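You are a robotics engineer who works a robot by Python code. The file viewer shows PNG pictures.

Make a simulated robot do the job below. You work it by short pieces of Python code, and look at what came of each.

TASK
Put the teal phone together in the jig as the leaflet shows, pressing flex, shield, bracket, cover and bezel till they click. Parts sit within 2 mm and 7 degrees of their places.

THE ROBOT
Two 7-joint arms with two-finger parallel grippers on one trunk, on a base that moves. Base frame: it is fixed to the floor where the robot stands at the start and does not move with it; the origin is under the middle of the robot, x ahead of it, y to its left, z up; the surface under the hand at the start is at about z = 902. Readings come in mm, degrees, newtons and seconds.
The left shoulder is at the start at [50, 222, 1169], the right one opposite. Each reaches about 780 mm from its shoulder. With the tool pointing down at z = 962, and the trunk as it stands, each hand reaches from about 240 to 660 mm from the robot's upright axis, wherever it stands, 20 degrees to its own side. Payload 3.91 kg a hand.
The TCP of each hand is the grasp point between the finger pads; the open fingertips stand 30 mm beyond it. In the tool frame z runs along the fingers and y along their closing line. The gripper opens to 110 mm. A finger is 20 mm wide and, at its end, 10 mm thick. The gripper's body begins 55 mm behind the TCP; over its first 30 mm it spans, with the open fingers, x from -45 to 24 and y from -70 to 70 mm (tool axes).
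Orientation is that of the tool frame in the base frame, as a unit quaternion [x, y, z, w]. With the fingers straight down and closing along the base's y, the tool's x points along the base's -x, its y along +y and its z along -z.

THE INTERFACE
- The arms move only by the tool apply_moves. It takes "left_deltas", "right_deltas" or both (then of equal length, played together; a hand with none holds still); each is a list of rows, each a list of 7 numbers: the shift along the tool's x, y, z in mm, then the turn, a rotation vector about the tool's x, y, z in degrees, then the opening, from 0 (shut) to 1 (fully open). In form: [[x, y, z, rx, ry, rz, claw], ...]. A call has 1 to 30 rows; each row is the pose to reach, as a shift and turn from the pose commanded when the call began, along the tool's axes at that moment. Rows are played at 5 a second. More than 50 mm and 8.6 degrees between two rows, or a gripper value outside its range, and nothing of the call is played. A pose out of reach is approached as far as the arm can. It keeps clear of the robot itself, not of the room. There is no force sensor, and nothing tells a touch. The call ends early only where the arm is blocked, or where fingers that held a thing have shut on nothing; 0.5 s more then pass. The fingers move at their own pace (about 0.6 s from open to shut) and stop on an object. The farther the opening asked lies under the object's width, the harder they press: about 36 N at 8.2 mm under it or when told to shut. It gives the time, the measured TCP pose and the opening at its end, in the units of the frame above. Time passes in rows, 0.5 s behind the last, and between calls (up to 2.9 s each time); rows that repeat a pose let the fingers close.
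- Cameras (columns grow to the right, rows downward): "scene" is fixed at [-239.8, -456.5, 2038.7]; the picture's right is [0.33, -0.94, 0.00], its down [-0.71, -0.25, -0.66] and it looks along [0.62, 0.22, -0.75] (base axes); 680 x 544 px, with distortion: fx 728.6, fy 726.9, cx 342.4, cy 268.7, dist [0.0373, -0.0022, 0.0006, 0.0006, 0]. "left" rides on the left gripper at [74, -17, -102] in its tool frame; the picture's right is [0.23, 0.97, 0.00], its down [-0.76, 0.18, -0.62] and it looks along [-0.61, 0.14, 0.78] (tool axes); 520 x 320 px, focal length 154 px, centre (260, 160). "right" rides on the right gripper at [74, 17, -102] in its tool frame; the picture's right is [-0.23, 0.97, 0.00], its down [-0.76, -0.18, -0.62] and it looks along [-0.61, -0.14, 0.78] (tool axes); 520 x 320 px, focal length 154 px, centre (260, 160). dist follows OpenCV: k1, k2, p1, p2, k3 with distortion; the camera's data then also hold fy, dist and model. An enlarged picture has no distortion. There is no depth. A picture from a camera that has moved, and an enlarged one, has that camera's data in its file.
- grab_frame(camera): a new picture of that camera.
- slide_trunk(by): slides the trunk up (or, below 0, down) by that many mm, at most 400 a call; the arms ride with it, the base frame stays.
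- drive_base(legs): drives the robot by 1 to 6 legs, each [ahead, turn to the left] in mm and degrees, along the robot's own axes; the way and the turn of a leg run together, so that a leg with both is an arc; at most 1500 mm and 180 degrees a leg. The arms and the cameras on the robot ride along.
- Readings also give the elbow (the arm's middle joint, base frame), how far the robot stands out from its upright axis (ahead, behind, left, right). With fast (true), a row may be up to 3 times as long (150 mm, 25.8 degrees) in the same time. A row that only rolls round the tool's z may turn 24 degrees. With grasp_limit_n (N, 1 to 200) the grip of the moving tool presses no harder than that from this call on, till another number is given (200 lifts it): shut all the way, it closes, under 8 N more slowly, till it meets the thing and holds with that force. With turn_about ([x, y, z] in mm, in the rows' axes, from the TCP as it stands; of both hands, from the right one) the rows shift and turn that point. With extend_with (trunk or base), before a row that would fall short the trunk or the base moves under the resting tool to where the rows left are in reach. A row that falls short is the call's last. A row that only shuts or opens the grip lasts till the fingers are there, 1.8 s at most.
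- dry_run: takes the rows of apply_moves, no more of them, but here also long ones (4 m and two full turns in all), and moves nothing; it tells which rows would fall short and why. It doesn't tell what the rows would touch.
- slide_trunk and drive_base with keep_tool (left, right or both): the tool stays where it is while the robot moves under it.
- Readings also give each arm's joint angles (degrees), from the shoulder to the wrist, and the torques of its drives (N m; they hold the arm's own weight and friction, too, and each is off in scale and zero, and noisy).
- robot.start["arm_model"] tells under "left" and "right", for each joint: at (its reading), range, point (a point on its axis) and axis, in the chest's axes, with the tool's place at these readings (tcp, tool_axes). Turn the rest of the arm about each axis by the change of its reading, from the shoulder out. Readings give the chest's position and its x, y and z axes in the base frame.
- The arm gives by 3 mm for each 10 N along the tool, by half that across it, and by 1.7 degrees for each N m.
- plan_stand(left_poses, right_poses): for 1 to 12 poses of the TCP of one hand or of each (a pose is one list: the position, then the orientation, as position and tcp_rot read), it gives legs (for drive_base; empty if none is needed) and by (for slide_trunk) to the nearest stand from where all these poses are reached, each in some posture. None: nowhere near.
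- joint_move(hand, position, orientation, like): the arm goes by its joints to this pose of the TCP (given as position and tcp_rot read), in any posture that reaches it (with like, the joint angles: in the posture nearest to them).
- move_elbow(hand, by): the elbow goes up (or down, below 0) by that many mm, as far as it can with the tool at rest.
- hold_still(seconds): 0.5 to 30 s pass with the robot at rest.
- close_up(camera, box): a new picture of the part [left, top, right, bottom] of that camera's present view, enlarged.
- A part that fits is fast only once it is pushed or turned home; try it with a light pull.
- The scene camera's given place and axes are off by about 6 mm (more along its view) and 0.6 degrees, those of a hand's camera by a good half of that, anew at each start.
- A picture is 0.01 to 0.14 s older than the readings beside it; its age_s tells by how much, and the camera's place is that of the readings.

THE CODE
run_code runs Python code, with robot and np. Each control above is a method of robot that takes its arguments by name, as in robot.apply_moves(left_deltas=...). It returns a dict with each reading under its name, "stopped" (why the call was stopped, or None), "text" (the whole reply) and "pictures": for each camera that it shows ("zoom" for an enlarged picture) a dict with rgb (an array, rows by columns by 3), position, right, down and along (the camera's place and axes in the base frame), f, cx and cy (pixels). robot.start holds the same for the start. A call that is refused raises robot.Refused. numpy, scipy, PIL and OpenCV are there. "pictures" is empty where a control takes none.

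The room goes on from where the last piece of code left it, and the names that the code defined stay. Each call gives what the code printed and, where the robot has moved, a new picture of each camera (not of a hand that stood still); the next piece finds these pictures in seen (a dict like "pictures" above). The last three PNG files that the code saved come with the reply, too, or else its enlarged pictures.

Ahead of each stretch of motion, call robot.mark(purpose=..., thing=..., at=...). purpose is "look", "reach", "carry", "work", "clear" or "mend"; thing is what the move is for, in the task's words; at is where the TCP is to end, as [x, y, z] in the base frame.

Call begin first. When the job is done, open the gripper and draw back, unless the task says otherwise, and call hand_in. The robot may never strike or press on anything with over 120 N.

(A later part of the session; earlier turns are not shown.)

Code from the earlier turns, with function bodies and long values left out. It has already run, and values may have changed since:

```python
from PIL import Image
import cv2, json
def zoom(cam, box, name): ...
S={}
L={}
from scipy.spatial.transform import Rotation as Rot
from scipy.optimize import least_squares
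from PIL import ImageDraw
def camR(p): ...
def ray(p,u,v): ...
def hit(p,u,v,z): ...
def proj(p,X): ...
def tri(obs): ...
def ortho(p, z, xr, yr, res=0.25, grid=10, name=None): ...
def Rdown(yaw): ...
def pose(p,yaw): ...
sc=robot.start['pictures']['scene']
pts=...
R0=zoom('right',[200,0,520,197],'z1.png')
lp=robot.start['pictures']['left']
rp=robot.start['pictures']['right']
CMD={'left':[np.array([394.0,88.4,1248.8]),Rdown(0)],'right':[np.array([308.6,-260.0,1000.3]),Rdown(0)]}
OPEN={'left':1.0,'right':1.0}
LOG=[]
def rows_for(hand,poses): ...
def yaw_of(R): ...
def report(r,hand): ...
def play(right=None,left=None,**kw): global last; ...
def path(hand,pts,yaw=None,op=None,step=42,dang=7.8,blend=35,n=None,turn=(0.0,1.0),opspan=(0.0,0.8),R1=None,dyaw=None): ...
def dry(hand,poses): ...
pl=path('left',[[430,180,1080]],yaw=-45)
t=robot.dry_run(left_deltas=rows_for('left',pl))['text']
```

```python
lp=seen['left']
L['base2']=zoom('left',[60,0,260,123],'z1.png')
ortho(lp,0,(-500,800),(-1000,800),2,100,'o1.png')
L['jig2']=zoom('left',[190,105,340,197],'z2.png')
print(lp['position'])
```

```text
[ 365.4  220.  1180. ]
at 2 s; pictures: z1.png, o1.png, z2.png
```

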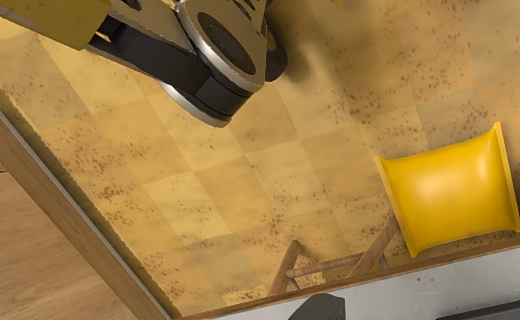

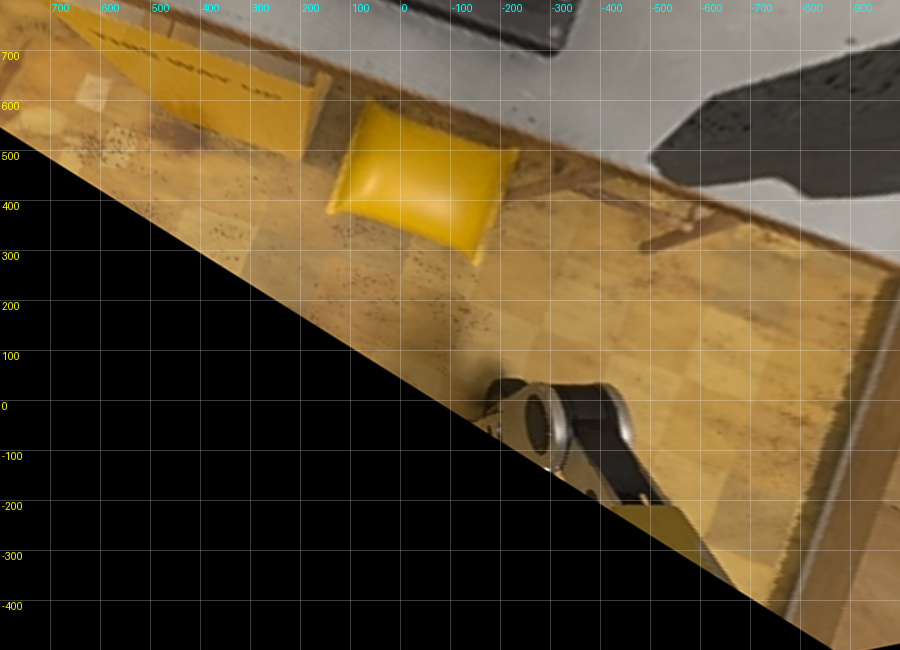

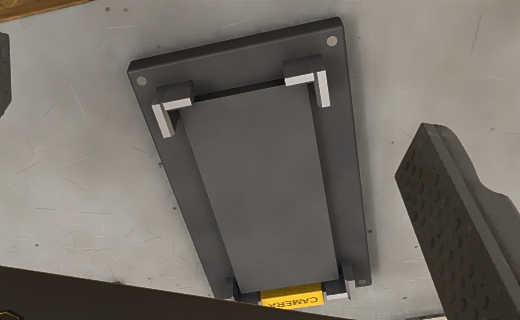

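```python
S['jig']=zoom('scene',[155,248,268,338],'tmp.png')
S['mid']=zoom('scene',[215,310,328,400],'tmp.png')
S['rh']=zoom('scene',[285,375,398,465],'z1.png')
L['jig2b']=zoom('left',[220,105,307,158],'z2.png')
L['jig2c']=zoom('left',[228,146,315,199],'z3.png')
AM=robot.start['arm_model']
def fk(hand,q):
    m=AM[hand]; T=np.eye(4); pts=[]
    for i in range(7):
        pt=np.array(m['point'][i]); ax=np.array(m['axis'][i]); ax=ax/np.linalg.norm(ax)
        pts.append((T@np.r_[pt,1])[:3])
        R=Rot.from_rotvec(ax*np.radians(q[i]-m['at'][i])).as_matrix()
        M=np.eye(4);M[:3,:3]=R;M[:3,3]=pt-R@pt; T=T@M
    return (T@np.r_[m['tcp'],1])[:3], T[:3,:3]@np.array(m['tool_axes']).T, pts
def ik(hand,p,R,q0,stand,elbz=None):
    Rs=Rot.from_euler('z',stand[2],degrees=True); c=np.array([stand[0],stand[1],1169.0 if len(stand)<4 else stand[3]])
    pl=Rs.inv().apply(np.array(p)-c); Rl=(Rs.inv()*R).as_matrix(); rg=np.array(AM[hand]['range'])
    def f(q):
        t,Rm,pts=fk(hand,q)
        return np.r_[t-pl,Rot.from_matrix(Rm@Rl.T).as_rotvec()*300,(q-q0)*0.003,[0 if elbz is None else 0.02*(pts[3][2]-elbz)]]
    s=least_squares(f,np.clip(q0,rg[:,0]+3,rg[:,1]-3),bounds=(rg[:,0]+2,rg[:,1]-2))
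    return s.x,np.linalg.norm(s.fun[:6]),Rs.apply(fk(hand,s.x)[2][3])+c
print(fk('left',last['left_joint angles'])[0]+[0,0,1169],last['left_position'])
stand=(201,-15,11)
pts['red']=np.array([505,-345,906]);pts['jig']=np.array([565,120,920]);pts['jigTL']=np.array([635,118,920]);pts['jigBL']=np.array([510,160,920]);pts['batt']=np.array([548,-302,910])
for q0 in ([110,45,90,100,75,90,0],[110,45,90,100,-100,-90,60],[110,45,-90,100,100,-80,60],[110,45,-90,100,-80,80,-120]):
    print(q0)
    for k,v in pts.items():
        q,e,el=ik('right',[v[0],v[1],945],Rdown(-20),np.array(q0,float),stand,120)
        print('  ',k,q.round(0),round(e,1),el.round(0))
```

```text
[ 429.49  179.8  1078.91] [430.0, 180.8, 1079.3]
[110, 45, 90, 100, 75, 90, 0]
   spk [ 89. -21.  96.  59.  90.  83. 170.] 25.2 [ 555.  -83. 1163.]
   blue [120.  26. 128.  75.  42.  55. 136.] 0.0 [ 549. -320. 1287.]
   main [117. -11. 137.  86.  55.  56. 158.] 0.0 [ 549. -127. 1288.]
   purple [116.   3. 129.  88.  56.  56. 140.] 0.0 [ 565. -203. 1288.]
   shield [117. -19. 127. 113.  74.  57. 130.] 0.0 [ 533.  -95. 1289.]
   bezel [116.   1. 120. 106.  70.  56. 118.] 0.0 [ 564. -192. 1288.]
   gold [116. -10. 119. 123.  79.  57. 108.] 0.0 [ 552. -137. 1289.]
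   flex [115.   5. 112. 121.  78.  57.  93.] 0.0 [ 566. -217. 1289.]
   frame [122. -21. 145.  97.  60.  59. 160.] 95.5 [ 517.  -82. 1306.]
   red [116. -17. 120. 138.  87.  58.  98.] 0.0 [ 538. -103. 1289.]
   jig [104. -21. 145.  63.  68.  78. 170.] 285.1 [ 547.  -76. 1220.]
   jigTL [104. -21. 145.  59.  68.  74. 170.] 244.7 [ 547.  -76. 1219.]
   jigBL [ 99. -21. 145.  58.  70.  81. 170.] 340.2 [ 550.  -76. 1195.]
   batt [126. -21. 133. 133.  80.  48. 115.] 0.0 [ 508.  -87. 1323.]
[110, 45, 90, 100, -100, -90, 60]
   spk [ 106.   -7.  145.   48. -141.  -67.    9.] 0.0 [ 573. -144. 1234.]
   blue [ 120.   26.  129.   75. -139.  -55.  -43.] 0.0 [ 547. -322. 1289.]
   main [ 117.  -11.  137.   86. -126.  -55.  -21.] 0.0 [ 549. -128. 1289.]
   purple [ 116.    3.  129.   88. -124.  -55.  -39.] 0.0 [ 565. -204. 1289.]
   shield [ 117.  -19.  127.  113. -106.  -57.  -50.] 0.0 [ 533.  -95. 1289.]
   bezel [ 116.    1.  120.  106. -111.  -56.  -62.] 0.0 [ 564. -192. 1289.]
   gold [ 116.  -10.  119.  123. -101.  -57.  -72.] 0.0 [ 552. -137. 1289.]
   flex [ 116.    5.  112.  121. -102.  -57.  -87.] 0.0 [ 566. -218. 1289.]
   frame [ 122.  -21.  145.   97. -120.  -59.  -20.] 95.5 [ 517.  -82. 1306.]
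   red [116. -17. 120. 138. -93. -58. -82.] 0.0 [ 538. -103. 1289.]
   jig [  85.  -21.  145.    4. -134.  -97.   50.] 197.5 [ 549.  -76. 1129.]
   jigTL [  87.  -21.  145.    4. -136.  -94.   50.] 139.3 [ 549.  -76. 1136.]
   jigBL [  84.  -21.  145.    4. -129.  -98.   50.] 250.9 [ 547.  -76. 1121.]
   batt [ 126.  -21.  133.  133. -100.  -49.  -65.] 0.0 [ 508.  -87. 1323.]
[110, 45, -90, 100, 100, -80, 60]
   spk [ 106.   21. -145.   48.  137.  -68.   41.] 0.0 [ 581. -266. 1230.]
   blue [ 134.   86. -145.   75.   96.  -80.   18.] 0.0 [ 384. -507. 1181.]
   main [ 121.   49. -145.   86.  114.  -63.   53.] 0.0 [ 514. -402. 1260.]
   purple [ 128.   72. -145.   88.  103.  -72.   40.] 0.0 [ 437. -479. 1220.]
   shield [ 132.   76. -145.  113.   94.  -74.   63.] 0.0 [ 418. -490. 1213.]
   bezel [ -6. 116. -23. 106. 110. -57.  37.] 0.0 [ 376. -484. 1288.]
   gold [  8. 115. -33. 123. 100. -57.  52.] 0.0 [ 344. -492. 1288.]
   flex [ 35. 121. -63. 121. 102. -57.  34.] 0.0 [ 273. -497. 1288.]
   frame [ 122.   35. -138.  110.  108.  -57.   90.] 0.0 [ 541. -337. 1288.]
   red [ 22. 117. -45. 138.  92. -58.  63.] 0.0 [ 312. -497. 1288.]
   jig [ 116.   -6. -125.   91.  121.  -56.  110.] 0.0 [ 547. -124. 1288.]
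   jigTL [ 117.  -10. -136.   76.  137.  -55.   91.] 0.0 [ 541. -108. 1288.]
   jigBL [ 117.  -15. -121.   90.  122.  -56.  118.] 0.0 [ 527.  -84. 1288.]
   batt [ -9. 115. -12. 133.  95. -57.  72.] 0.0 [ 382. -482. 1288.]
[110, 45, -90, 100, -80, 80, -120]
   spk [ 106.   21. -145.   48.  -43.   68. -139.] 0.0 [ 581. -266. 1230.]
   blue [ 134.   86. -145.   75.  -84.   80. -162.] 0.0 [ 384. -507. 1181.]
   main [ 121.   49. -145.   86.  -66.   63. -127.] 0.0 [ 514. -402. 1260.]
   purple [ 128.   72. -145.   88.  -77.   72. -140.] 0.0 [ 437. -479. 1220.]
   shield [ 132.   76. -145.  113.  -86.   74. -117.] 0.0 [ 418. -490. 1213.]
   bezel [  -6.  116.  -23.  106.  -70.   57. -143.] 0.0 [ 376. -484. 1288.]
   gold [   8.  115.  -33.  123.  -80.   57. -128.] 0.0 [ 344. -492. 1288.]
   flex [  35.  121.  -63.  121.  -78.   57. -146.] 0.0 [ 273. -497. 1288.]
   frame [ 122.   35. -138.  110.  -72.   57.  -90.] 0.0 [ 541. -337. 1288.]
   red [  22.  117.  -45.  138.  -88.   58. -117.] 0.0 [ 312. -497. 1288.]
   jig [ 116.   -6. -125.   91.  -59.   56.  -70.] 0.0 [ 547. -124. 1288.]
   jigTL [ 117.  -10. -136.   76.  -43.   55.  -89.] 0.0 [ 541. -108. 1288.]
   jigBL [ 117.  -15. -121.   90.  -58.   56.  -62.] 0.0 [ 527.  -84. 1288.]
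   batt [  -9.  115.  -12.  133.  -85.   57. -108.] 0.0 [ 382. -482. 1288.]
at 2 s; pictures: z1.png, z2.png, z3.png
```

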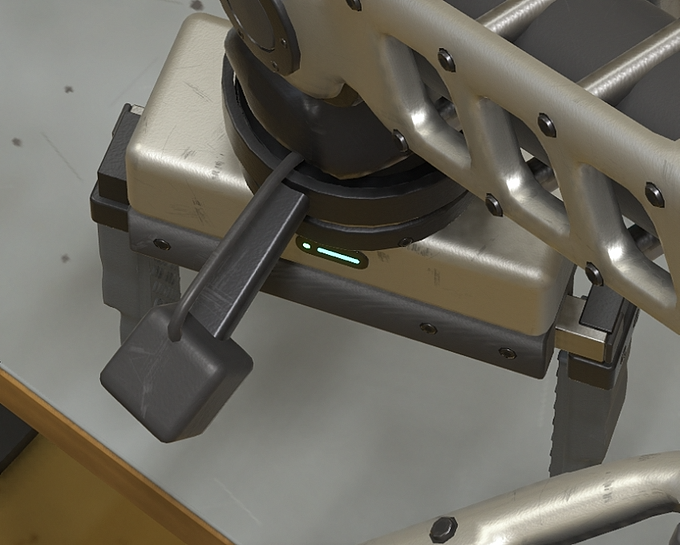

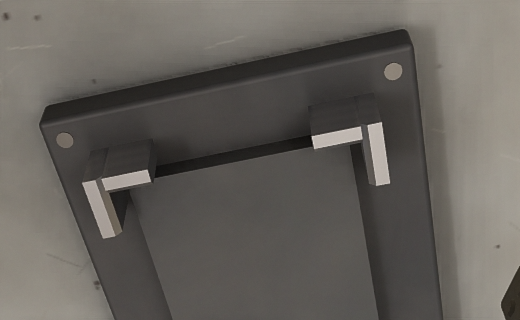

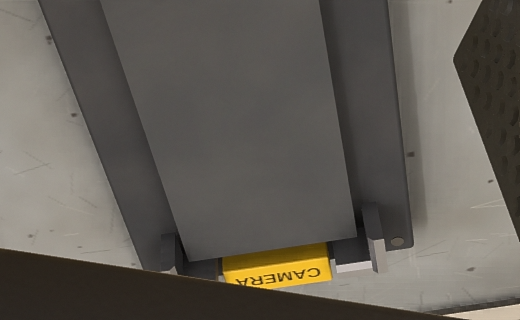

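```python
def swivel_scan(p,yaw,stand,hand='right'):
    Rs=Rot.from_euler('z',stand[2],degrees=True); c=np.array([stand[0],stand[1],1169.0 if len(stand)<4 else stand[3]])
    m=AM[hand]; P=np.array(m['point']); sh=P[1]; l1=np.linalg.norm(P[3]-P[1]); l2=np.linalg.norm(P[5]-P[3])
    w=Rs.inv().apply(np.array(p)+[0,0,190]-c); d=np.linalg.norm(w-sh); a=(w-sh)/d
    if d>l1+l2: return 'far %.0f'%d
    x=(l1*l1-l2*l2+d*d)/(2*d); h=np.sqrt(l1*l1-x*x)
    out=np.cross(a,[0,0,1]);out/=np.linalg.norm(out); up=np.cross(out,a); s=''
    for sw in range(-60,121,10):
        e=sh+a*x+h*(np.cos(np.radians(sw))*out+np.sin(np.radians(sw))*up); u=(e-sh)/l1
        ch='.'
        for fam in 'BA':
            q2=np.degrees(np.arcsin(-u[1])); q1=np.degrees(np.arctan2(u[0],-u[2]))
            if fam=='A': q2=180-q2; q1=(q1+360)%360-180
            if not(-66<q1<170 and -23<q2<147): continue
            q4=180-np.degrees(np.arccos((l1*l1+l2*l2-d*d)/(2*l1*l2)))
            w0=fk(hand,[q1,q2,0,q4,0,0,0])[2][5]-sh; w1=w-sh
            w0-=u*(w0@u); w1=w1-u*(w1@u); q3=np.degrees(np.arctan2(np.cross(w0,w1)@u,w0@w1))
            if abs(q3)<147: ch=fam if ch=='.' else 'X'
        s+=ch
    return s+' d=%.0f h=%.0f'%(d,h)
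for stand in [(201,-15,11),(201,-15,11,1220),(201,-15,0)]:
    print(stand); print(' '*8,'-60   0     60   120')
    for k,v in pts.items(): print('%8s'%k,swivel_scan([v[0],v[1],945],-20,stand))
```

```text
(201, -15, 11)
         -60   0     60   120
     spk BBBBBBBBBBBB....... d=551 h=101
    blue BBBBBBBBAAAAAAAAXXB d=489 h=163
    main BBBBBBBBBBXAA.....B d=454 h=186
  purple BBBBBBBBXAAAAAA..BB d=450 h=188
  shield BBBBBBBBXAAAAA....B d=357 h=233
   bezel BBBBBBBAAAAAAAABBBB d=385 h=222
    gold BBBBBXXAAAAAAA.BBBB d=314 h=248
    flex BXXXXXAAAAAAAAXXBBB d=324 h=245
   frame BBBBBBBBBBB........ d=370 h=228
     red BBBXXXAAAAAAAABBBBB d=247 h=266
     jig BBBBBBBBBBBBBB..... d=440 h=194
   jigTL BBBBBBBBBBBBB...... d=485 h=165
   jigBL BBBBBBBBBBBB....... d=442 h=193
    batt BBBBBBBAAAAAA.....B d=269 h=261
(201, -15, 11, 1220)
         -60   0     60   120
     spk BBBBBBBBBBBB....... d=557 h=93
    blue BBBBBBBBBAAAAAAAAXB d=495 h=158
    main BBBBBBBBBBB.A...... d=461 h=182
  purple BBBBBBBBBBAAAAA...B d=457 h=184
  shield BBBBBBBBBAAAAA....B d=365 h=230
   bezel BBBBBBBBAAAAAAAABBB d=393 h=218
    gold BBBBBBBAAAAAAAA..BB d=324 h=245
    flex BXXXXXAAAAAAAXXXXBB d=333 h=242
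   frame BBBBBBBBBBB........ d=378 h=224
     red BBBBBBXAAAAAAAA..BB d=259 h=263
     jig BBBBBBBBBBBBB...... d=447 h=190
   jigTL BBBBBBBBBBBBB...... d=491 h=161
   jigBL BBBBBBBBBBBB....... d=449 h=189
    batt BBBBBBBBAAAAAA....B d=280 h=258
(201, -15, 0)
         -60   0     60   120
     spk far 594
    blue BBBBBBBBBBAAAAA...B d=513 h=142
    main BBBBBBBBBBBB....... d=494 h=158
  purple BBBBBBBBBBXAA.....B d=484 h=166
  shield BBBBBBBBBXAA....... d=394 h=217
   bezel BBBBBBBBXAAAAA....B d=414 h=208
    gold BBBBBBBBXAAAA.....B d=345 h=238
    flex BBBBBBBAAAAAAA..BBB d=345 h=237
   frame BBBBBBBBBBBB....... d=413 h=208
     red BBBBBBBXAAAAA.....B d=278 h=258
     jig .BBBBBBBBBB........ d=477 h=171
   jigTL .BBBBBBBBBB........ d=524 h=132
   jigBL ....BBBB........... d=475 h=172
    batt BBBBBBBBXAAA....... d=306 h=250
at 2 s; pictures: none, as the robot has not moved
```

```python
robot.mark(purpose='reach',thing='phone frame',at=[554,-211,1000])
r=robot.drive_base(legs=[[100,-14],[102,25]])
print(r['text'])
for h in ('left','right'):
    CMD[h]=[np.array(r[h+'_position']),Rot.from_quat(r[h+'_tcp_rot'])]
last=r
```

```text
clock: 8.2
left_position: [586.0, 178.7, 1079.4]
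left_tcp_rot: [0.363, 0.932, 0.0, 0.001]
left_gripper_width: 109.9
left_joint angles: [108.4, 44.4, -94.7, 103.3, -75.3, 94.9, -166.0]
left_joint torques: [13.18, -1.13, 6.23, -1.29, -0.05, 0.04, 0.04]
left_elbow: [412.1, 407.3, 1242.0]
right_position: [482.4, -265.3, 1001.4]
right_tcp_rot: [-0.021, 1.0, 0.0, 0.001]
right_gripper_width: 110.1
right_joint angles: [-26.4, 125.7, 21.4, 134.8, 107.6, -61.7, 55.2]
right_joint torques: [6.19, 5.52, 3.74, -1.41, -0.01, -0.02, 0.02]
right_elbow: [329.3, -472.7, 1323.2]
trunk travel left (down, up): [-411.0, 71.0]
robot x, y, heading: [164.5, -16.4, 2.6]
stands out: [487.0, 293.0, 479.0, 533.0]
chest position: [162.8, -18.6, 1168.7]
chest axes: [[0.9991, 0.0418, 0.0], [-0.0418, 0.9991, 0.0], [0.0, 0.0, 1.0]]
stopped in leg 2: the robot was blocked (the scanner: something stands in the base's way); the commanded pose is now the measured one
at 8 s; pictures: scene, right, left
```

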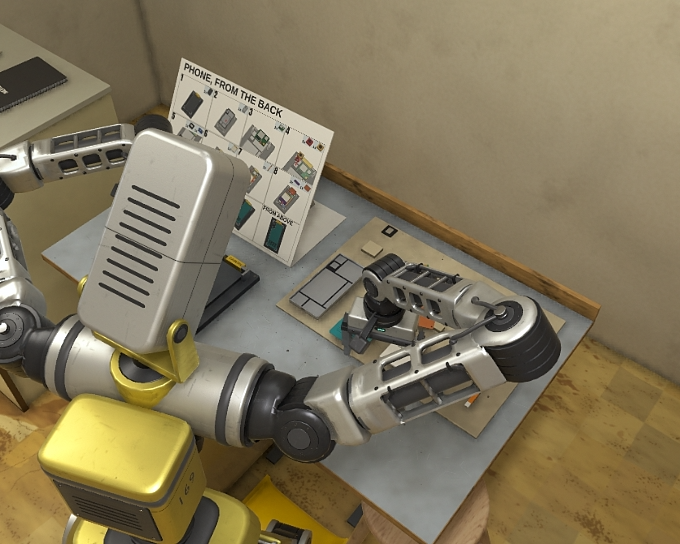

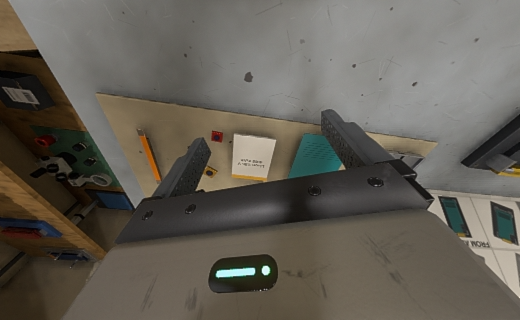

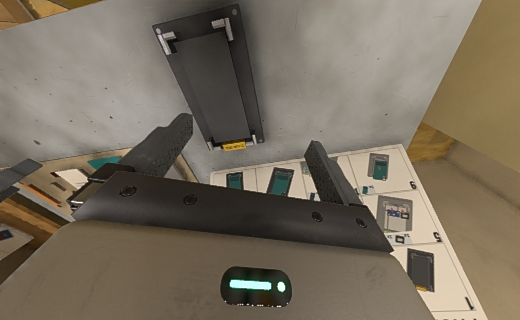

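```python
S['floor']=zoom('scene',[190,424,400,544],'z1.png')
for stand in [(163.5,-17.5,2.5),(163.5,-17.5,2.5,1130),(163.5,-17.5,12),(163.5,-17.5,20)]:
    print(stand); print(' '*8,'-60   0     60   120')
    for k,v in pts.items(): print('%8s'%k,swivel_scan([v[0],v[1],940],-20,stand))
```

```text
(163.5, -17.5, 2.5)
         -60   0     60   120
     spk far 622
    blue BBBBBBBBBBB..AA...B d=536 h=119
    main BBBBBBBBBBBB....... d=522 h=134
  purple BBBBBBBBBBB.A.....B d=510 h=145
  shield BBBBBBBBBXAA....... d=422 h=204
   bezel BBBBBBBBBXAAAA....B d=439 h=195
    gold BBBBBBBBXAAAA.....B d=370 h=228
    flex BBBBBBBAAAAAAAA.BBB d=367 h=229
   frame BBBBBBBBBBBB....... d=440 h=194
     red BBBBBBBBAAAAA.....B d=304 h=251
     jig BBBBBBBBBBBB....... d=496 h=157
   jigTL .BBBBBBBBBB........ d=545 h=109
   jigBL ..BBBBBBBB......... d=492 h=160
    batt BBBBBBBBXXAAA...... d=334 h=241
(163.5, -17.5, 2.5, 1130)
         -60   0     60   120
     spk far 620
    blue BBBBBBBBBBAAAAA...B d=535 h=121
    main BBBBBBBBBBBB....... d=521 h=135
  purple BBBBBBBBBBXAA.....B d=508 h=147
  shield BBBBBBBBBXAA....... d=420 h=205
   bezel BBBBBBBBXAAAAA...BB d=437 h=196
    gold BBBBBBBXXAAAA.....B d=368 h=228
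    flex BBBBBBBAAAAAAA..BBB d=365 h=230
   frame BBBBBBBBBBBB....... d=439 h=195
     red BBBBBBBXAAAAA.....B d=302 h=252
     jig .BBBBBBBBBBB....... d=495 h=158
   jigTL .BBBBBBBBBBB....... d=544 h=110
   jigBL ...BBBBBBB......... d=490 h=162
    batt BBBBBBBBXAAA....... d=331 h=242
(163.5, -17.5, 12)
         -60   0     60   120
     spk BBBBBBBBBBBB....... d=585 h=22
    blue BBBBBBBBBAAAAAAAAXB d=515 h=141
    main BBBBBBBBBBBA......B d=488 h=163
  purple BBBBBBBBBXAAAAA...B d=481 h=168
  shield BBBBBBBBXAAAAA....B d=390 h=219
   bezel BBBBBBBXAAAAAAA.BBB d=414 h=208
    gold BBBBBBBAAAAAAA..BBB d=344 h=238
    flex BBXXXXAAAAAAAXXXBBB d=348 h=236
   frame BBBBBBBBBBB........ d=403 h=213
     red BBBBBXXAAAAAAA..BBB d=277 h=259
     jig BBBBBBBBBBBBBB..... d=463 h=181
   jigTL BBBBBBBBBBBBB...... d=510 h=145
   jigBL BBBBBBBBBBBBB...... d=461 h=182
    batt BBBBBBBXAAAAAA....B d=302 h=252
(163.5, -17.5, 20)
         -60   0     60   120
     spk BBBBBBBBBBBB....... d=557 h=93
    blue BBBBBBBAAAAAAAXXXXX d=503 h=151
    main BBBBBBBBBXAAAA....B d=463 h=181
  purple BBBBBBBBAAAAAAAABBB d=462 h=181
  shield BBBBBBBXAAAAAA...BB d=367 h=229
   bezel BBBXXXAAAAAAXXXXBBB d=398 h=216
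    gold BBXXXXAAAAAAAXXBBBB d=327 h=244
    flex XXXXXAAAAAAAAAXXXBB d=339 h=240
   frame BBBBBBBBBXXA....... d=372 h=227
     red BXXXXXAAAAAAAAXBBBB d=260 h=263
     jig BBBBBBBBBBBBB...... d=433 h=198
   jigTL BBBBBBBBBBBBB...... d=480 h=169
   jigBL BBBBBBBBBBBBBB..... d=433 h=198
    batt BBBBBXAAAAAAAA..BBB d=280 h=258
at 8 s; pictures: z1.png
```

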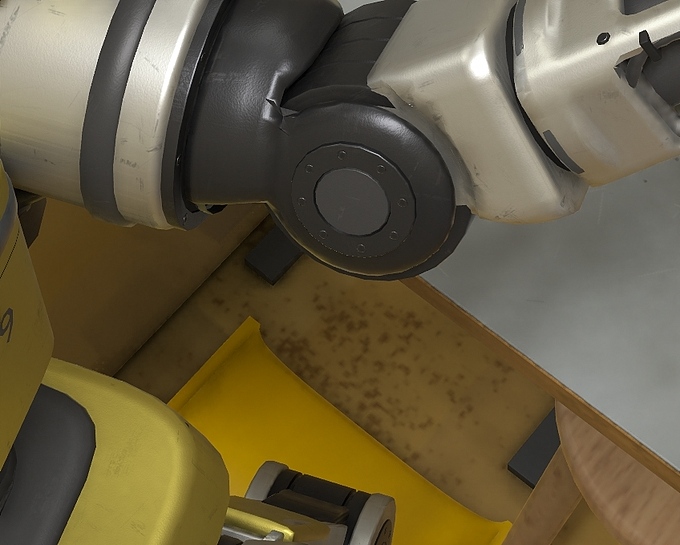

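```python
import time
print('bag far corners now',hit(S['floor'],251,317,80),hit(S['floor'],512,522,80),'before',hit(L['base2'],412,256,80))
def mosaic(cam,box=(0,0,520,213),k=3):
    w,h=(520/k,320/k)
    nx=int(np.ceil((box[2]-box[0])/w-1e-6)); ny=int(np.ceil((box[3]-box[1])/h-0.02))
    F=154.4*k; W=int(round((box[2]-box[0])*k)); H=int(round((box[3]-box[1])*k))
    cx=(260-box[0])*k; cy=(160-box[1])*k
    out=np.zeros((H,W,3),np.uint8); ps=[]
    for j in range(ny):
        for i in range(nx):
            l=min(box[0]+i*w,520-w); t=min(box[1]+j*h,320-h)
            p=robot.close_up(camera=cam,box=[l,t,l+w,t+h])['pictures']['zoom']; ps.append(p)
            s=F/p['f']; M=np.array([[s,0,cx-s*p['cx']+0.5*(s-1)],[0,s,cy-s*p['cy']+0.5*(s-1)]])
            im=cv2.warpAffine(np.ascontiguousarray(p['rgb']),M,(W,H),flags=cv2.INTER_CUBIC,borderMode=cv2.BORDER_REPLICATE)
            m=cv2.warpAffine(np.ones(p['rgb'].shape[:2],np.float32),M,(W,H))>0.05
            out[m]=im[m]
    q=dict(ps[0]); q.update(rgb=out,f=F,cx=cx-0.5,cy=cy-0.5,cam=cam); q['tiles']=[(p['f'],p['cx'],p['cy'],tuple(p['position'])) for p in ps]
    return q
t0=time.time()
M={}
M['r1']=mosaic('right'); M['l1']=mosaic('left')
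print(time.time()-t0, M['r1']['tiles'])
Image.fromarray(M['r1']['rgb']).save('z1.png');Image.fromarray(M['l1']['rgb']).save('z2.png')
r=robot.grab_frame(camera='right'); print(r['text'], r.keys())
```

```text
bag far corners now [579.09  59.88  80.  ] [ 483.5  -217.61   80.  ] before [ 494.06 -202.74   80.  ]
9.178836822509766 [(463.0, 779.8, 479.9, (np.float64(408.7), np.float64(-251.8), np.float64(1103.1))), (463.0, 260.0, 479.8, (np.float64(408.7), np.float64(-251.8), np.float64(1103.1))), (463.0, -259.8, 479.9, (np.float64(408.7), np.float64(-251.8), np.float64(1103.1))), (463.3, 780.2, 160.0, (np.float64(408.7), np.float64(-251.8), np.float64(1103.1))), (463.0, 260.0, 160.0, (np.float64(408.7), np.float64(-251.8), np.float64(1103.1))), (463.3, -260.2, 160.0, (np.float64(408.7), np.float64(-251.8), np.float64(1103.1)))]
taken dict_keys(['stopped', 'text', 'taken', 'pictures'])
at 8 s; pictures: z1.png, z2.png
```

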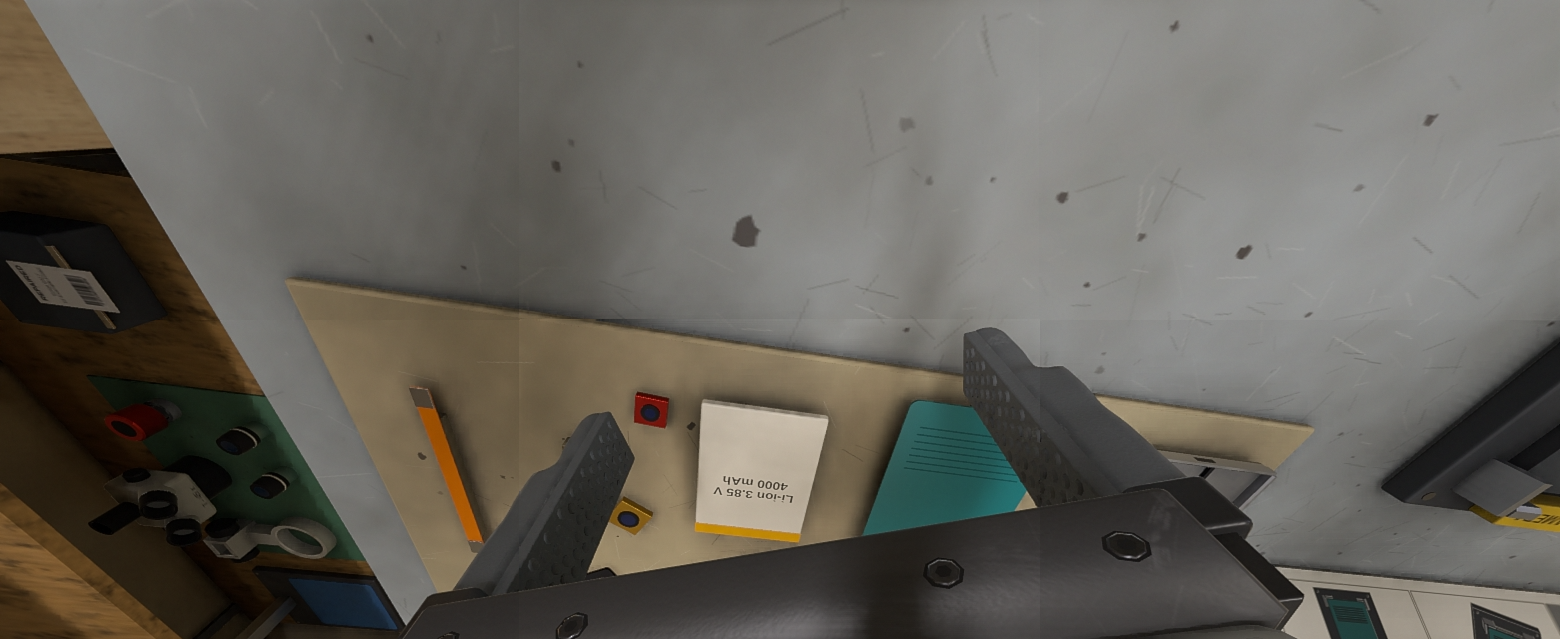

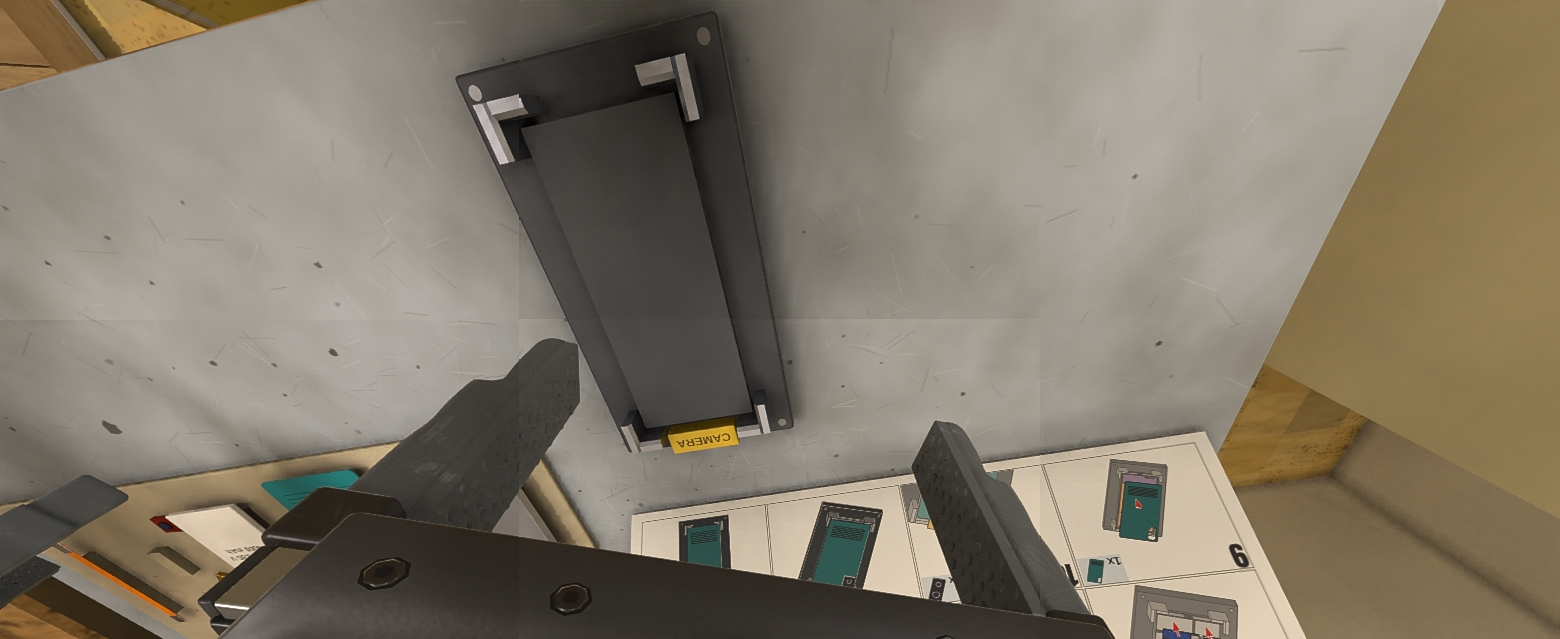

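```python
def zoom(cam, box, name=None):
    r = robot.close_up(camera=cam, box=[float(b) for b in box])
    p = dict(r['pictures']['zoom']); p['cx']-=0.5; p['cy']-=0.5; p['cam']=cam
    if name: Image.fromarray(p['rgb']).save(name)
    return p
for D,c in ((S,'scene'),(L,'left')):
    for p in D.values():
        if 'cam' not in p: p['cam']=c; p['cx']-=0.5; p['cy']-=0.5
def crop(p,c,half,k=4,marks=(),lines=(),tick=10):
    hx,hy=(half,half) if np.isscalar(half) else half
    x0,y0=int(c[0]-hx),int(c[1]-hy)
    Mx=np.array([[k,0,-k*x0],[0,k,-k*y0]],float)
    im=cv2.warpAffine(np.ascontiguousarray(p['rgb']),Mx,(int(2*hx*k),int(2*hy*k)),flags=cv2.INTER_CUBIC)
    I=Image.fromarray(im);d=ImageDraw.Draw(I,'RGBA')
    for x in range((x0//tick+1)*tick,x0+2*hx,tick):
        d.line([((x-x0)*k,0),((x-x0)*k,6)],fill=(255,255,0)); 
        if x%(2*tick)==0: d.text(((x-x0)*k+2,6),str(x),fill=(255,255,0))
    for y in range((y0//tick+1)*tick,y0+2*hy,tick):
        d.line([(0,(y-y0)*k),(6,(y-y0)*k)],fill=(255,255,0)); 
        if y%(2*tick)==0: d.text((8,(y-y0)*k-5),str(y),fill=(255,255,0))
    for m in marks:
        x,y=(m[0]-x0)*k,(m[1]-y0)*k; d.line([(x-4,y),(x+4,y)],fill=(255,0,0)); d.line([(x,y-4),(x,y+4)],fill=(255,0,0))
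    for ln,col in lines:
        d.line([((q[0]-x0)*k,(q[1]-y0)*k) for q in ln],fill=col)
    return np.array(I)
def sheet(ims,name,cols=None,gamma=1.0):
    cols=cols or len(ims); H=max(i.shape[0] for i in ims); W=max(i.shape[1] for i in ims)
    rows=(len(ims)+cols-1)//cols; out=np.zeros((rows*H,cols*W,3),np.uint8)
    for n,i in enumerate(ims): out[(n//cols)*H:(n//cols)*H+i.shape[0],(n%cols)*W:(n%cols)*W+i.shape[1]]=i
    if gamma!=1: out=(255*(out/255.0)**gamma).astype(np.uint8)
    Image.fromarray(out).save(name)
F={}
F['r-']=zoom('right',[160,120,246.7,173.3]); F['r+']=zoom('right',[290,95,376.7,148.3])
F['l-']=zoom('left',[140,100,226.7,153.3]); F['l+']=zoom('left',[275,125,361.7,178.3])
sheet([crop(F['r-'],(260,160),(100,80),3),crop(F['r+'],(240,140),(100,80),3),crop(F['l-'],(280,140),(100,80),3),crop(F['l+'],(230,160),(100,80),3)],'z1.png',2,0.7)
def toolcam(p,r,hand):
    R=Rot.from_quat(r[hand+'_tcp_rot']); 
    return R.inv().apply(p['position']-np.array(r[hand+'_position'])), R.inv().as_matrix()@camR(p)
np.set_printoptions(precision=4)
for h in ('left','right'):
    print(toolcam(robot.start['pictures'][h],robot.start,h)); print(toolcam(seen[h] if h in seen else M[h[0]+'1'],last,h))
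np.set_printoptions(precision=2)
print(last['right_tcp_rot'])
```

```text
(array([  73.4347,  -17.2532, -100.7   ]), array([[ 0.2272, -0.7615, -0.6072],
       [ 0.9739,  0.1779,  0.1413],
       [ 0.0004, -0.6234,  0.782 ]]))
(array([  75.4904,  -17.0147, -101.0532]), array([[ 0.2264, -0.7623, -0.6065],
       [ 0.9741,  0.1777,  0.1402],
       [ 0.001 , -0.6225,  0.7826]]))
(array([  73.9   ,   16.0046, -102.2682]), array([[-0.2259, -0.7619, -0.607 ],
       [ 0.9741, -0.1769, -0.1407],
       [-0.0002, -0.6232,  0.7821]]))
(array([  72.8648,   16.5779, -101.8466]), array([[-0.2269, -0.7632, -0.605 ],
       [ 0.9739, -0.177 , -0.142 ],
       [ 0.0012, -0.6215,  0.7835]]))
[-0.021, 1.0, 0.0, 0.001]
at 8 s; pictures: z1.png
```

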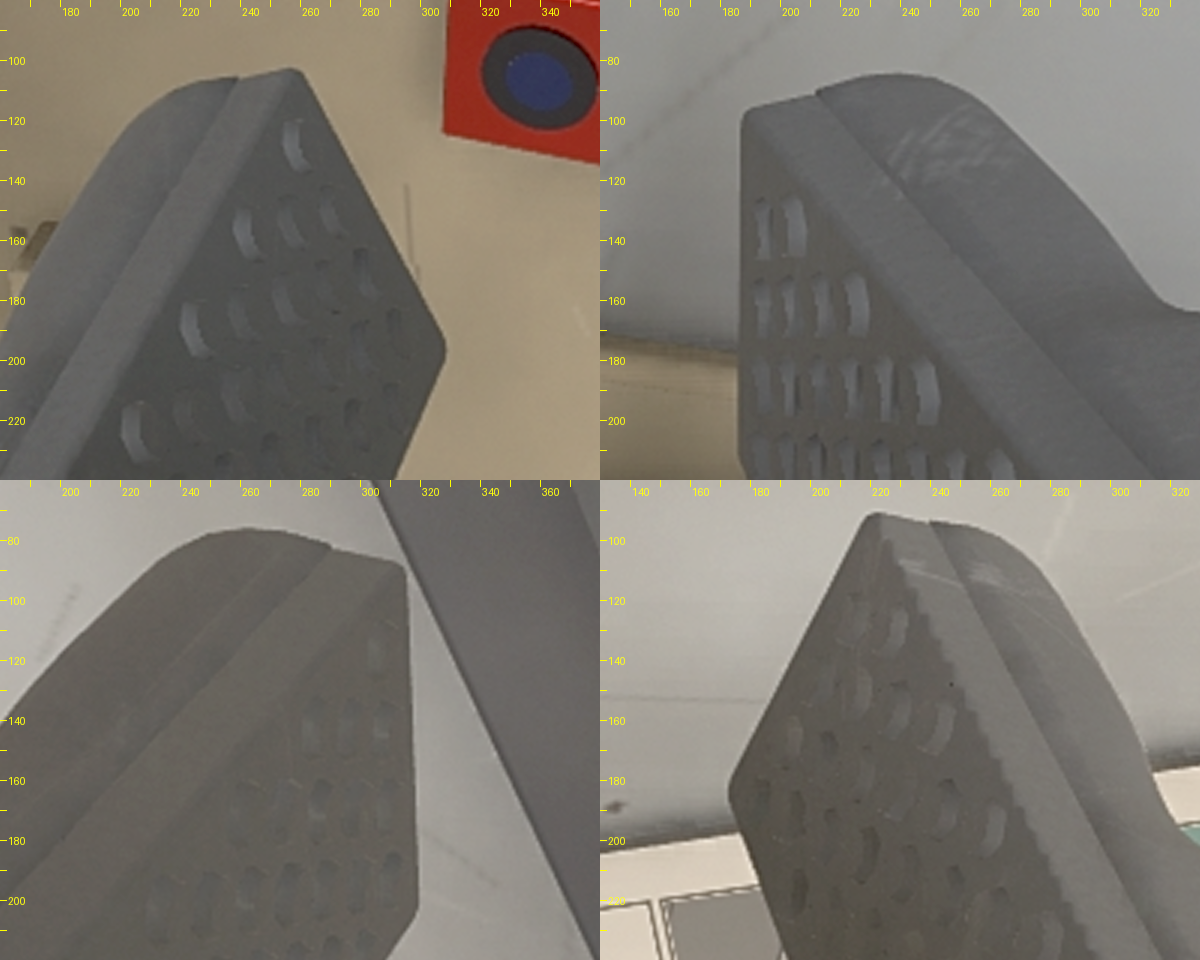

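```python
def _mount(s):
    a=np.radians(13.1)*s; t=np.arctan2(0.6231,0.7821)
    Rz=Rot.from_euler('z',a).as_matrix()
    R=Rz@np.array([[0,-np.cos(t),-np.sin(t)],[1,0,0],[0,-np.sin(t),np.cos(t)]])
    return np.array([74.0,17.2*s,-101.7]),R
MOUNT={'right':_mount(1),'left':_mount(-1)}
print(MOUNT['right'][1].round(4).tolist())
def orthon(R):
    u,_,v=np.linalg.svd(R); return u@v
def toolpose(p):
    t,Rm=MOUNT[p['cam']]; Rt=orthon(camR(p))@Rm.T
    return p['position']-Rt@t,Rt
def key(p): return (p['cam'],)+tuple(np.round(p['position'],1))+tuple(np.round(p['right'],4))
CAL={'scene':np.zeros(6),'left':np.zeros(6),'right':np.zeros(6)}
DP={}
def cal(p,c=None,dp=None):
    q=dict(p); c=CAL[p['cam']] if c is None else c
    if p['cam']=='scene':
        R=Rot.from_rotvec(np.radians(c[3:])).as_matrix()@orthon(camR(p)); pos=p['position']+c[:3]
    else:
        tp,Rt=toolpose(p); dp=DP.get(key(p),np.zeros(6)) if dp is None else dp
        tp=tp+dp[:3]; Rt=Rot.from_rotvec(np.radians(dp[3:])).as_matrix()@Rt
        t,Rm=MOUNT[p['cam']]; pos=tp+Rt@(t+c[:3]); R=Rt@Rot.from_rotvec(np.radians(c[3:])).as_matrix()@Rm
        q['tp']=tp;q['Rt']=Rt
    q.update(position=pos,right=R[:,0],down=R[:,1],along=R[:,2]); return q
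FING=[(F['r-'],(10,-55,30),(259.5,102)),(F['r-'],(-10,-55,30),(309.5,197)),(F['r+'],(10,55,30),(187.3,96.5)),(F['r+'],(-10,55,30),(185.8,215)),
      (F['l-'],(10,-55,30),(315.3,87.5)),(F['l-'],(-10,-55,30),(320,204)),(F['l+'],(10,55,30),(219.5,90)),(F['l+'],(-10,55,30),(172,183))]
def intool(p,uv,z=30,y=None,x=None):
    q=cal(p); o,d=ray(q,*uv); o=q['Rt'].T@(o-q['tp']); d=q['Rt'].T@d
    if y is not None: return o+d*(y-o[1])/d[1]
    if x is not None: return o+d*(x-o[0])/d[0]
    return o+d*(z-o[2])/d[2]
for p,X,uv in FING: print(p['cam'],X,intool(p,uv))
for p in (L['a'],L['jig2'],M['l1'],R0|{'cam':'right'},M['r1']):
    tp,Rt=toolpose(p); print(tp,yaw_of(Rot.from_matrix(Rt)),np.degrees(Rt[:2,2]))
ims=[ortho(cal(p),902,(380,700),(-420,240),0.6,50) for p in (M['r1'],M['l1'],S['all'])]
sheet(ims,'o1.png',1)
```

```text
[[-0.2267, -0.7618, -0.6069], [0.974, -0.1773, -0.1412], [0.0, -0.6231, 0.7821]]
right (10, -55, 30) [ 12.19 -53.91  30.  ]
right (-10, -55, 30) [ -7.37 -53.93  30.  ]
right (10, 55, 30) [12.69 57.76 30.  ]
right (-10, 55, 30) [-6.96 57.81 30.  ]
left (10, -55, 30) [  8.23 -63.    30.  ]
left (-10, -55, 30) [-11.65 -63.01  30.  ]
left (10, 55, 30) [ 7.95 50.65 30.  ]
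left (-10, 55, 30) [-11.73  50.66  30.  ]
[ 394.4    87.95 1248.22] 0.14403570781115332 [ 0.02 -0.02]
[ 429.72  179.39 1078.37] -45.186995074423415 [-0.02 -0.13]
[ 584.89  179.78 1078.69] -42.577169851976365 [ 0.04 -0.07]
[ 308.82 -260.93 1000.87] 0.0417470884604585 [0.   0.12]
[ 483.32 -265.97 1001.39] 2.392679976175991 [-0.02 -0.04]
at 8 s; pictures: o1.png
```

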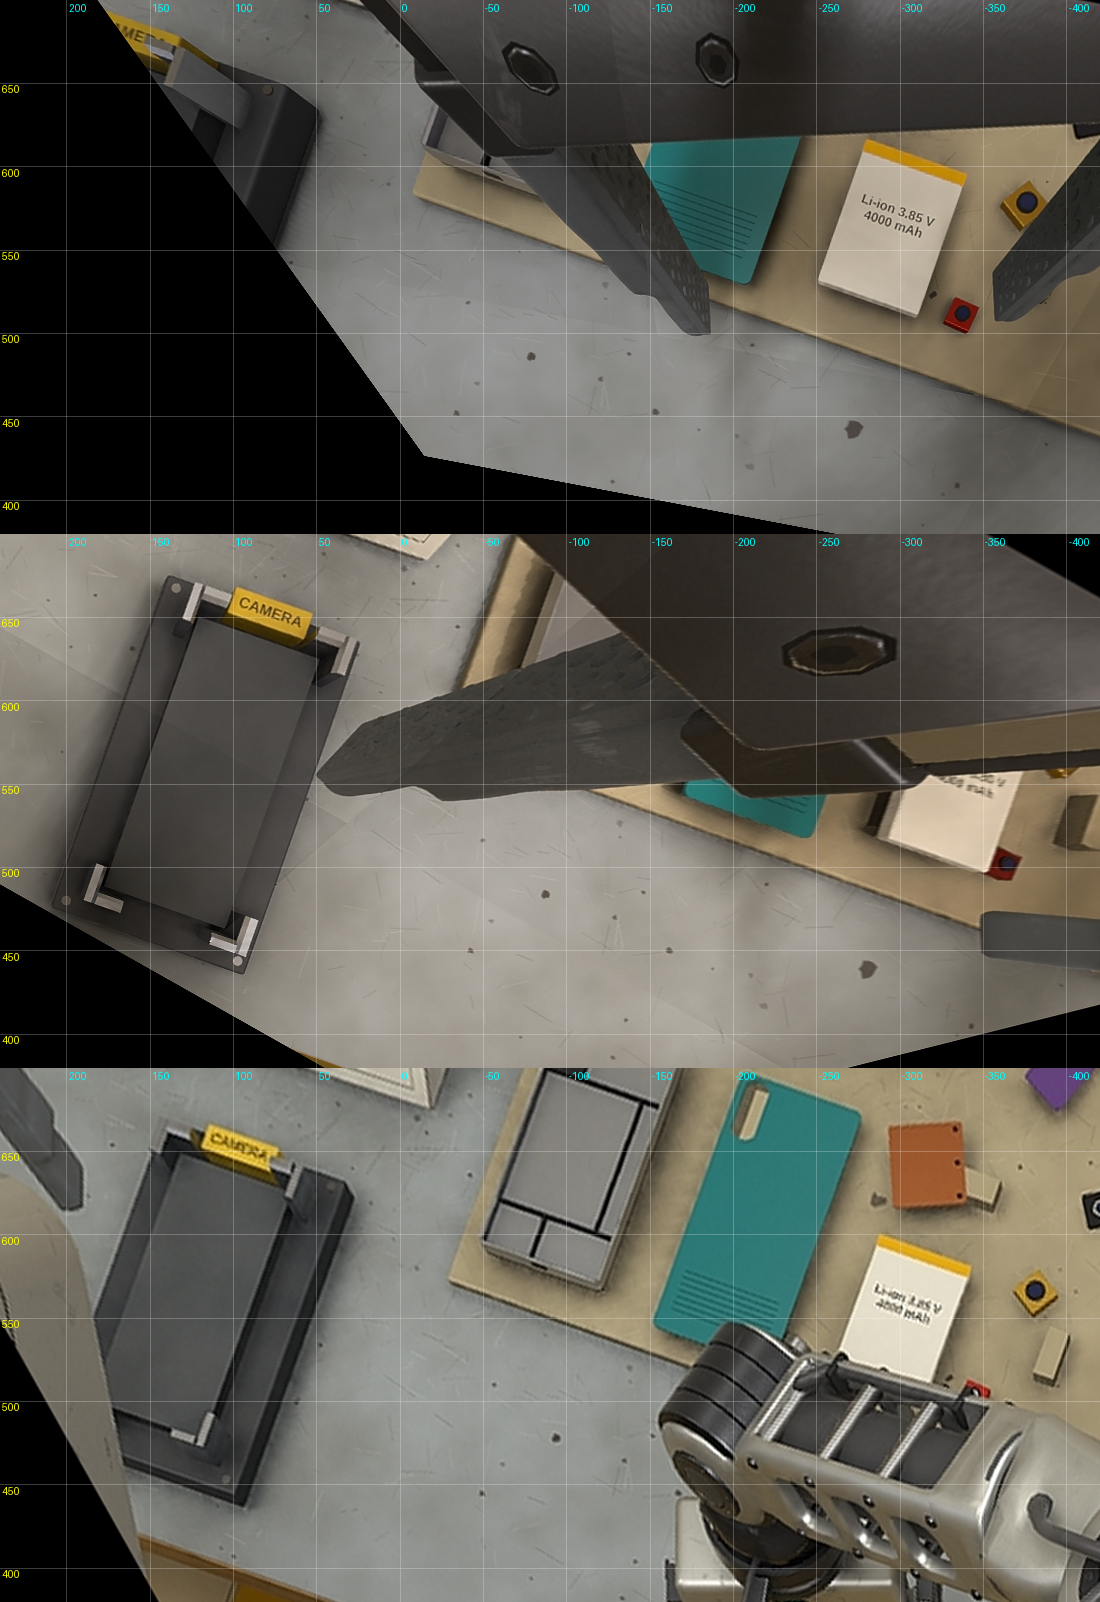

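```python
from scipy import ndimage as ndi
from scipy.sparse import lil_matrix
TH=-19.6
def W2T(p):
    c,s=np.cos(np.radians(TH)),np.sin(np.radians(TH)); p=np.asarray(p,float); return np.stack([p[...,0]*c+p[...,1]*s,-p[...,0]*s+p[...,1]*c],-1)
def specks(p,res=0.3):
    q=cal(p); xr=(200,900); yr=(-600,480)
    H,W=p['rgb'].shape[:2]
    cs=[]
    for u,v in ((0,0),(W,0),(0,H),(W,H)):
        o,d=ray(q,u,v); t=(902-o[2])/d[2] if d[2]<-0.05 else 3000; cs.append(o+d*t)
    cs=np.array(cs); xr=(max(xr[0],cs[:,0].min()),min(xr[1],cs[:,0].max())); yr=(max(yr[0],cs[:,1].min()),min(yr[1],cs[:,1].max()))
    im=ortho(q,903,xr,yr,res,0); g=im.astype(np.float32).mean(2)
    bg=cv2.medianBlur(g.astype(np.uint8),51).astype(np.float32)+1e-3
    d=cv2.GaussianBlur(1-g/bg,(0,0),0.8); lab,n=ndi.label(d>0.10); out=[]
    for i,sl in enumerate(ndi.find_objects(lab)):
        h,w=sl[0].stop-sl[0].start,sl[1].stop-sl[1].start
        m=lab[sl]==i+1; a=m.sum()
        if a*res*res<2.0 or max(h,w)*res>14 or a<0.5*h*w or max(h,w)>1.9*min(h,w): continue
        r0,r1,c0,c1=sl[0].start-8,sl[0].stop+8,sl[1].start-8,sl[1].stop+8
        if r0<0 or c0<0 or r1>g.shape[0] or c1>g.shape[1]: continue
        G=g[r0:r1,c0:c1]; ring=np.r_[G[0],G[-1],G[:,0],G[:,-1]]
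        if ring.std()/max(1,ring.mean())>0.045 or ring.mean()<60: continue
        wt=np.clip(d[sl]-0.08,0,None)*m; cy,cx=ndi.center_of_mass(wt)
        X=np.array([xr[1]-(sl[0].start+cy)*res,yr[1]-(sl[1].start+cx)*res,903.0]); u,v=W2T(X)
        if not(352<u<880 and -330<v<750): continue
        if v>200 and u>625: continue
        out.append((proj(q,X),a*res*res))
    return out
def onmat(X):
    u,v=W2T(X); return 555<u<875 and -300<v<172
ZP={'table':902.0,'mat':904.0}
VIEWS=[]
def addview(p):
    p['sp']=specks(p); VIEWS.append(p); return len(p['sp'])
def ground(q,uv):
    X=hit(q,*uv,ZP['table'])
    return hit(q,*uv,ZP['mat']) if onmat(X) else X
def tracks(tol):
    T=[]
    for p in VIEWS:
        q=cal(p)
        for uv,a in p['sp']:
            X=ground(q,uv); best=None
            for t in T:
                e=np.linalg.norm(t['X'][:2]-X[:2])
                if e<tol and 0.45<a/t['a']<2.2 and (best is None or e<best[0]): best=(e,t)
            if best:
                t=best[1]
                if key(p) not in [key(o[0]) for o in t['obs']]:
                    t['obs'].append((p,uv)); t['X']+=(X-t['X'])/len(t['obs'])
            else: T.append({'X':X,'a':a,'obs':[(p,uv)]})
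    return [t for t in T if len(t['obs'])>1]
PRIOR={}
FREE=[]   # free 3D points: lists of (picture, uv)
def bundle(T,verbose=True):
    pics={}
    for t in T:
        for p,uv in t['obs']: pics.setdefault(key(p),p)
    for ob in FREE:
        for p,uv in ob: pics.setdefault(key(p),p)
    K=list(pics); HK=[k for k in K if k[0]!='scene']
    allobs=[t['obs'] for t in T]+FREE
    oi=[];ok=[];od=[]
    for i,ob in enumerate(allobs):
        for p,uv in ob:
            d=np.array([(uv[0]-p['cx'])/p['f'],(uv[1]-p['cy'])/p['f'],1]); oi.append(i);ok.append(K.index(key(p)));od.append(np.r_[d/np.linalg.norm(d),p['f']])
    oi=np.array(oi);ok=np.array(ok);od=np.array(od); n=len(allobs); ism=np.array([onmat(t['X']) for t in T]); nt=len(T)
    x0=np.r_[CAL['scene'],CAL['left'],CAL['right'],ZP['table'],ZP['mat'],ZP.get('hw',9.7),ZP.get('gap',0.0),np.concatenate([DP.get(k,np.zeros(6)) for k in HK])]
    st={}
    def f(x):
        C={'scene':x[:6],'left':x[6:12],'right':x[12:18]}; dp={k:x[22+6*i:28+6*i] for i,k in enumerate(HK)}
        Q=[cal(pics[k],C[k[0]],dp.get(k)) for k in K]
        O=np.array([q['position'] for q in Q])[ok]; D=np.einsum('nij,nj->ni',np.array([camR(q) for q in Q])[ok],od[:,:3])
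        if 'w' not in st:
            dist=(903-O[:,2])/D[:,2]; st['w']=1/np.hypot(0.08,0.4*dist*od[:,2]/od[:,3])
        w=st['w']; Mx=(np.eye(3)-D[:,:,None]*D[:,None,:]); A=np.zeros((n,3,3)); b=np.zeros((n,3))
        np.add.at(A,oi,Mx*(w*w)[:,None,None]); np.add.at(b,oi,np.einsum('nij,nj->ni',Mx,O)*(w*w)[:,None])
        A[:nt,2,2]+=1e6; b[:nt,2]+=1e6*np.where(ism,x[19],x[18])
        X=np.linalg.solve(A,b[...,None])[...,0]; e=np.einsum('nij,nj->ni',Mx,X[oi]-O); st['e']=e; st['X']=X
        r=[(e*w[:,None]).ravel()]
        fe=[]
        for p,Xf,uv in FING:
            t,Rm=MOUNT[p['cam']]; c=C[p['cam']]; Xt=np.array([np.sign(Xf[0])*x[20],Xf[1]+np.sign(Xf[1])*x[21],Xf[2]])
            v=(Rot.from_rotvec(np.radians(c[3:])).as_matrix()@Rm).T@(Xt-t-c[:3]); fe.append(v[:2]/v[2]*p['f']+[p['cx'],p['cy']]-np.array(uv))
        st['fe']=np.array(fe); r.append(np.ravel(fe)/0.8)
        r+=[x[:3]/8,x[3:6]/0.6,x[6:9]/4,x[9:12]/0.35,x[12:15]/4,x[15:18]/0.35,[(x[18]-902)/1.0,(x[19]-x[18]-2)/1.5,(x[20]-10)/1,x[21]/0.4]]
        for k in HK:
            m,s=PRIOR.get(k,(np.zeros(6),np.array([.5,.5,.5,.08,.08,.08]))); r.append((dp[k]-m)/s)
        return np.concatenate(r)
    s=least_squares(f,x0,loss='soft_l1',f_scale=2.0,max_nfev=30); x=s.x; f(x)
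    CAL.update(scene=x[:6],left=x[6:12],right=x[12:18]); ZP.update(table=x[18],mat=x[19],hw=x[20],gap=x[21])
    for i,k in enumerate(HK): DP[k]=x[22+6*i:28+6*i]
    if verbose:
        print('tracks',n,'obs',len(oi),'median err',np.median(np.linalg.norm(st['e'],axis=1)).round(3),'90%',np.percentile(np.linalg.norm(st['e'],axis=1),90).round(3),'finger',np.abs(st['fe']).max().round(2)); print(CAL,{k:round(float(v),2) for k,v in ZP.items()})
        for k in HK[-verbose if verbose is not True else 0:]: print(k[0],np.array(k[1:4]),DP[k],(ok==K.index(k)).sum())
    return st
CAL['left'][:3]=[2.5,6,3]; CAL['right'][:3]=[-3,-2,1]; CAL['scene'][:3]=[8,10,0]
for k in ('frame','a','b','c','d','e','jig','mid','rh','all'): print(k,addview(S[k]),end=';')
for k in ('a','b','c','jig2b','jig2c','all'): print(k,addview(L[k]),end=';')
for k in ('r1','l1'): print(k,addview(M[k]),end=';')
for tol in (8,3,1.5): st=bundle(tracks(tol))
```

```text
frame 2;a 8;b 11;c 8;d 8;e 3;jig 5;mid 9;rh 2;all 51;a 8;b 13;c 20;jig2b 2;jig2c 2;all 46;r1 29;l1 32;tracks 49 obs 143 median err 0.033 90% 0.153 finger 0.67
{'scene': array([-1.53,  8.93, -1.09, -0.01, -0.5 ,  0.1 ]), 'left': array([ 0.  ,  6.07,  3.22, -0.06, -0.03, -0.17]), 'right': array([-3.35, -1.54,  1.04,  0.08,  0.03,  0.24])} {'table': 901.2, 'mat': 907.13, 'hw': 9.69, 'gap': 0.43}
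left [ 320.4   70.6 1349.9] [-0.11  0.05 -0.1  -0.06  0.05 -0.  ] 48
left [ 518.7  217.3 1180.3] [ 0.06 -0.97  0.46 -0.04  0.    0.  ] 28
right [ 408.7 -251.8 1103.1] [-0.17  0.14 -0.7  -0.02  0.    0.03] 25
left [ 365.4  220.  1180. ] [ 0.23  0.55  0.48  0.02 -0.07  0.06] 4
tracks 49 obs 143 median err 0.033 90% 0.154 finger 0.67
{'scene': array([-1.53,  8.93, -1.09, -0.01, -0.5 ,  0.1 ]), 'left': array([ 0.  ,  6.07,  3.22, -0.06, -0.03, -0.17]), 'right': array([-3.35, -1.54,  1.04,  0.08,  0.03,  0.24])} {'table': 901.2, 'mat': 907.13, 'hw': 9.69, 'gap': 0.43}
left [ 320.4   70.6 1349.9] [-0.11  0.05 -0.1  -0.06  0.05 -0.  ] 48
left [ 518.7  217.3 1180.3] [ 0.06 -0.97  0.46 -0.04  0.    0.  ] 28
right [ 408.7 -251.8 1103.1] [-0.17  0.14 -0.7  -0.02  0.    0.03] 25
left [ 365.4  220.  1180. ] [ 0.23  0.55  0.48  0.02 -0.07  0.06] 4
tracks 49 obs 143 median err 0.033 90% 0.154 finger 0.67
{'scene': array([-1.53,  8.93, -1.09, -0.01, -0.5 ,  0.1 ]), 'left': array([ 0.  ,  6.07,  3.22, -0.06, -0.03, -0.17]), 'right': array([-3.35, -1.54,  1.04,  0.08,  0.03,  0.24])} {'table': 901.2, 'mat': 907.13, 'hw': 9.69, 'gap': 0.43}
left [ 320.4   70.6 1349.9] [-0.11  0.05 -0.1  -0.06  0.05 -0.  ] 48
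left [ 518.7  217.3 1180.3] [ 0.06 -0.97  0.46 -0.04  0.    0.  ] 28
right [ 408.7 -251.8 1103.1] [-0.17  0.14 -0.7  -0.02  0.    0.03] 25
left [ 365.4  220.  1180. ] [ 0.23  0.55  0.48  0.02 -0.07  0.06] 4
at 8 s; pictures: none, as the robot has not moved
```

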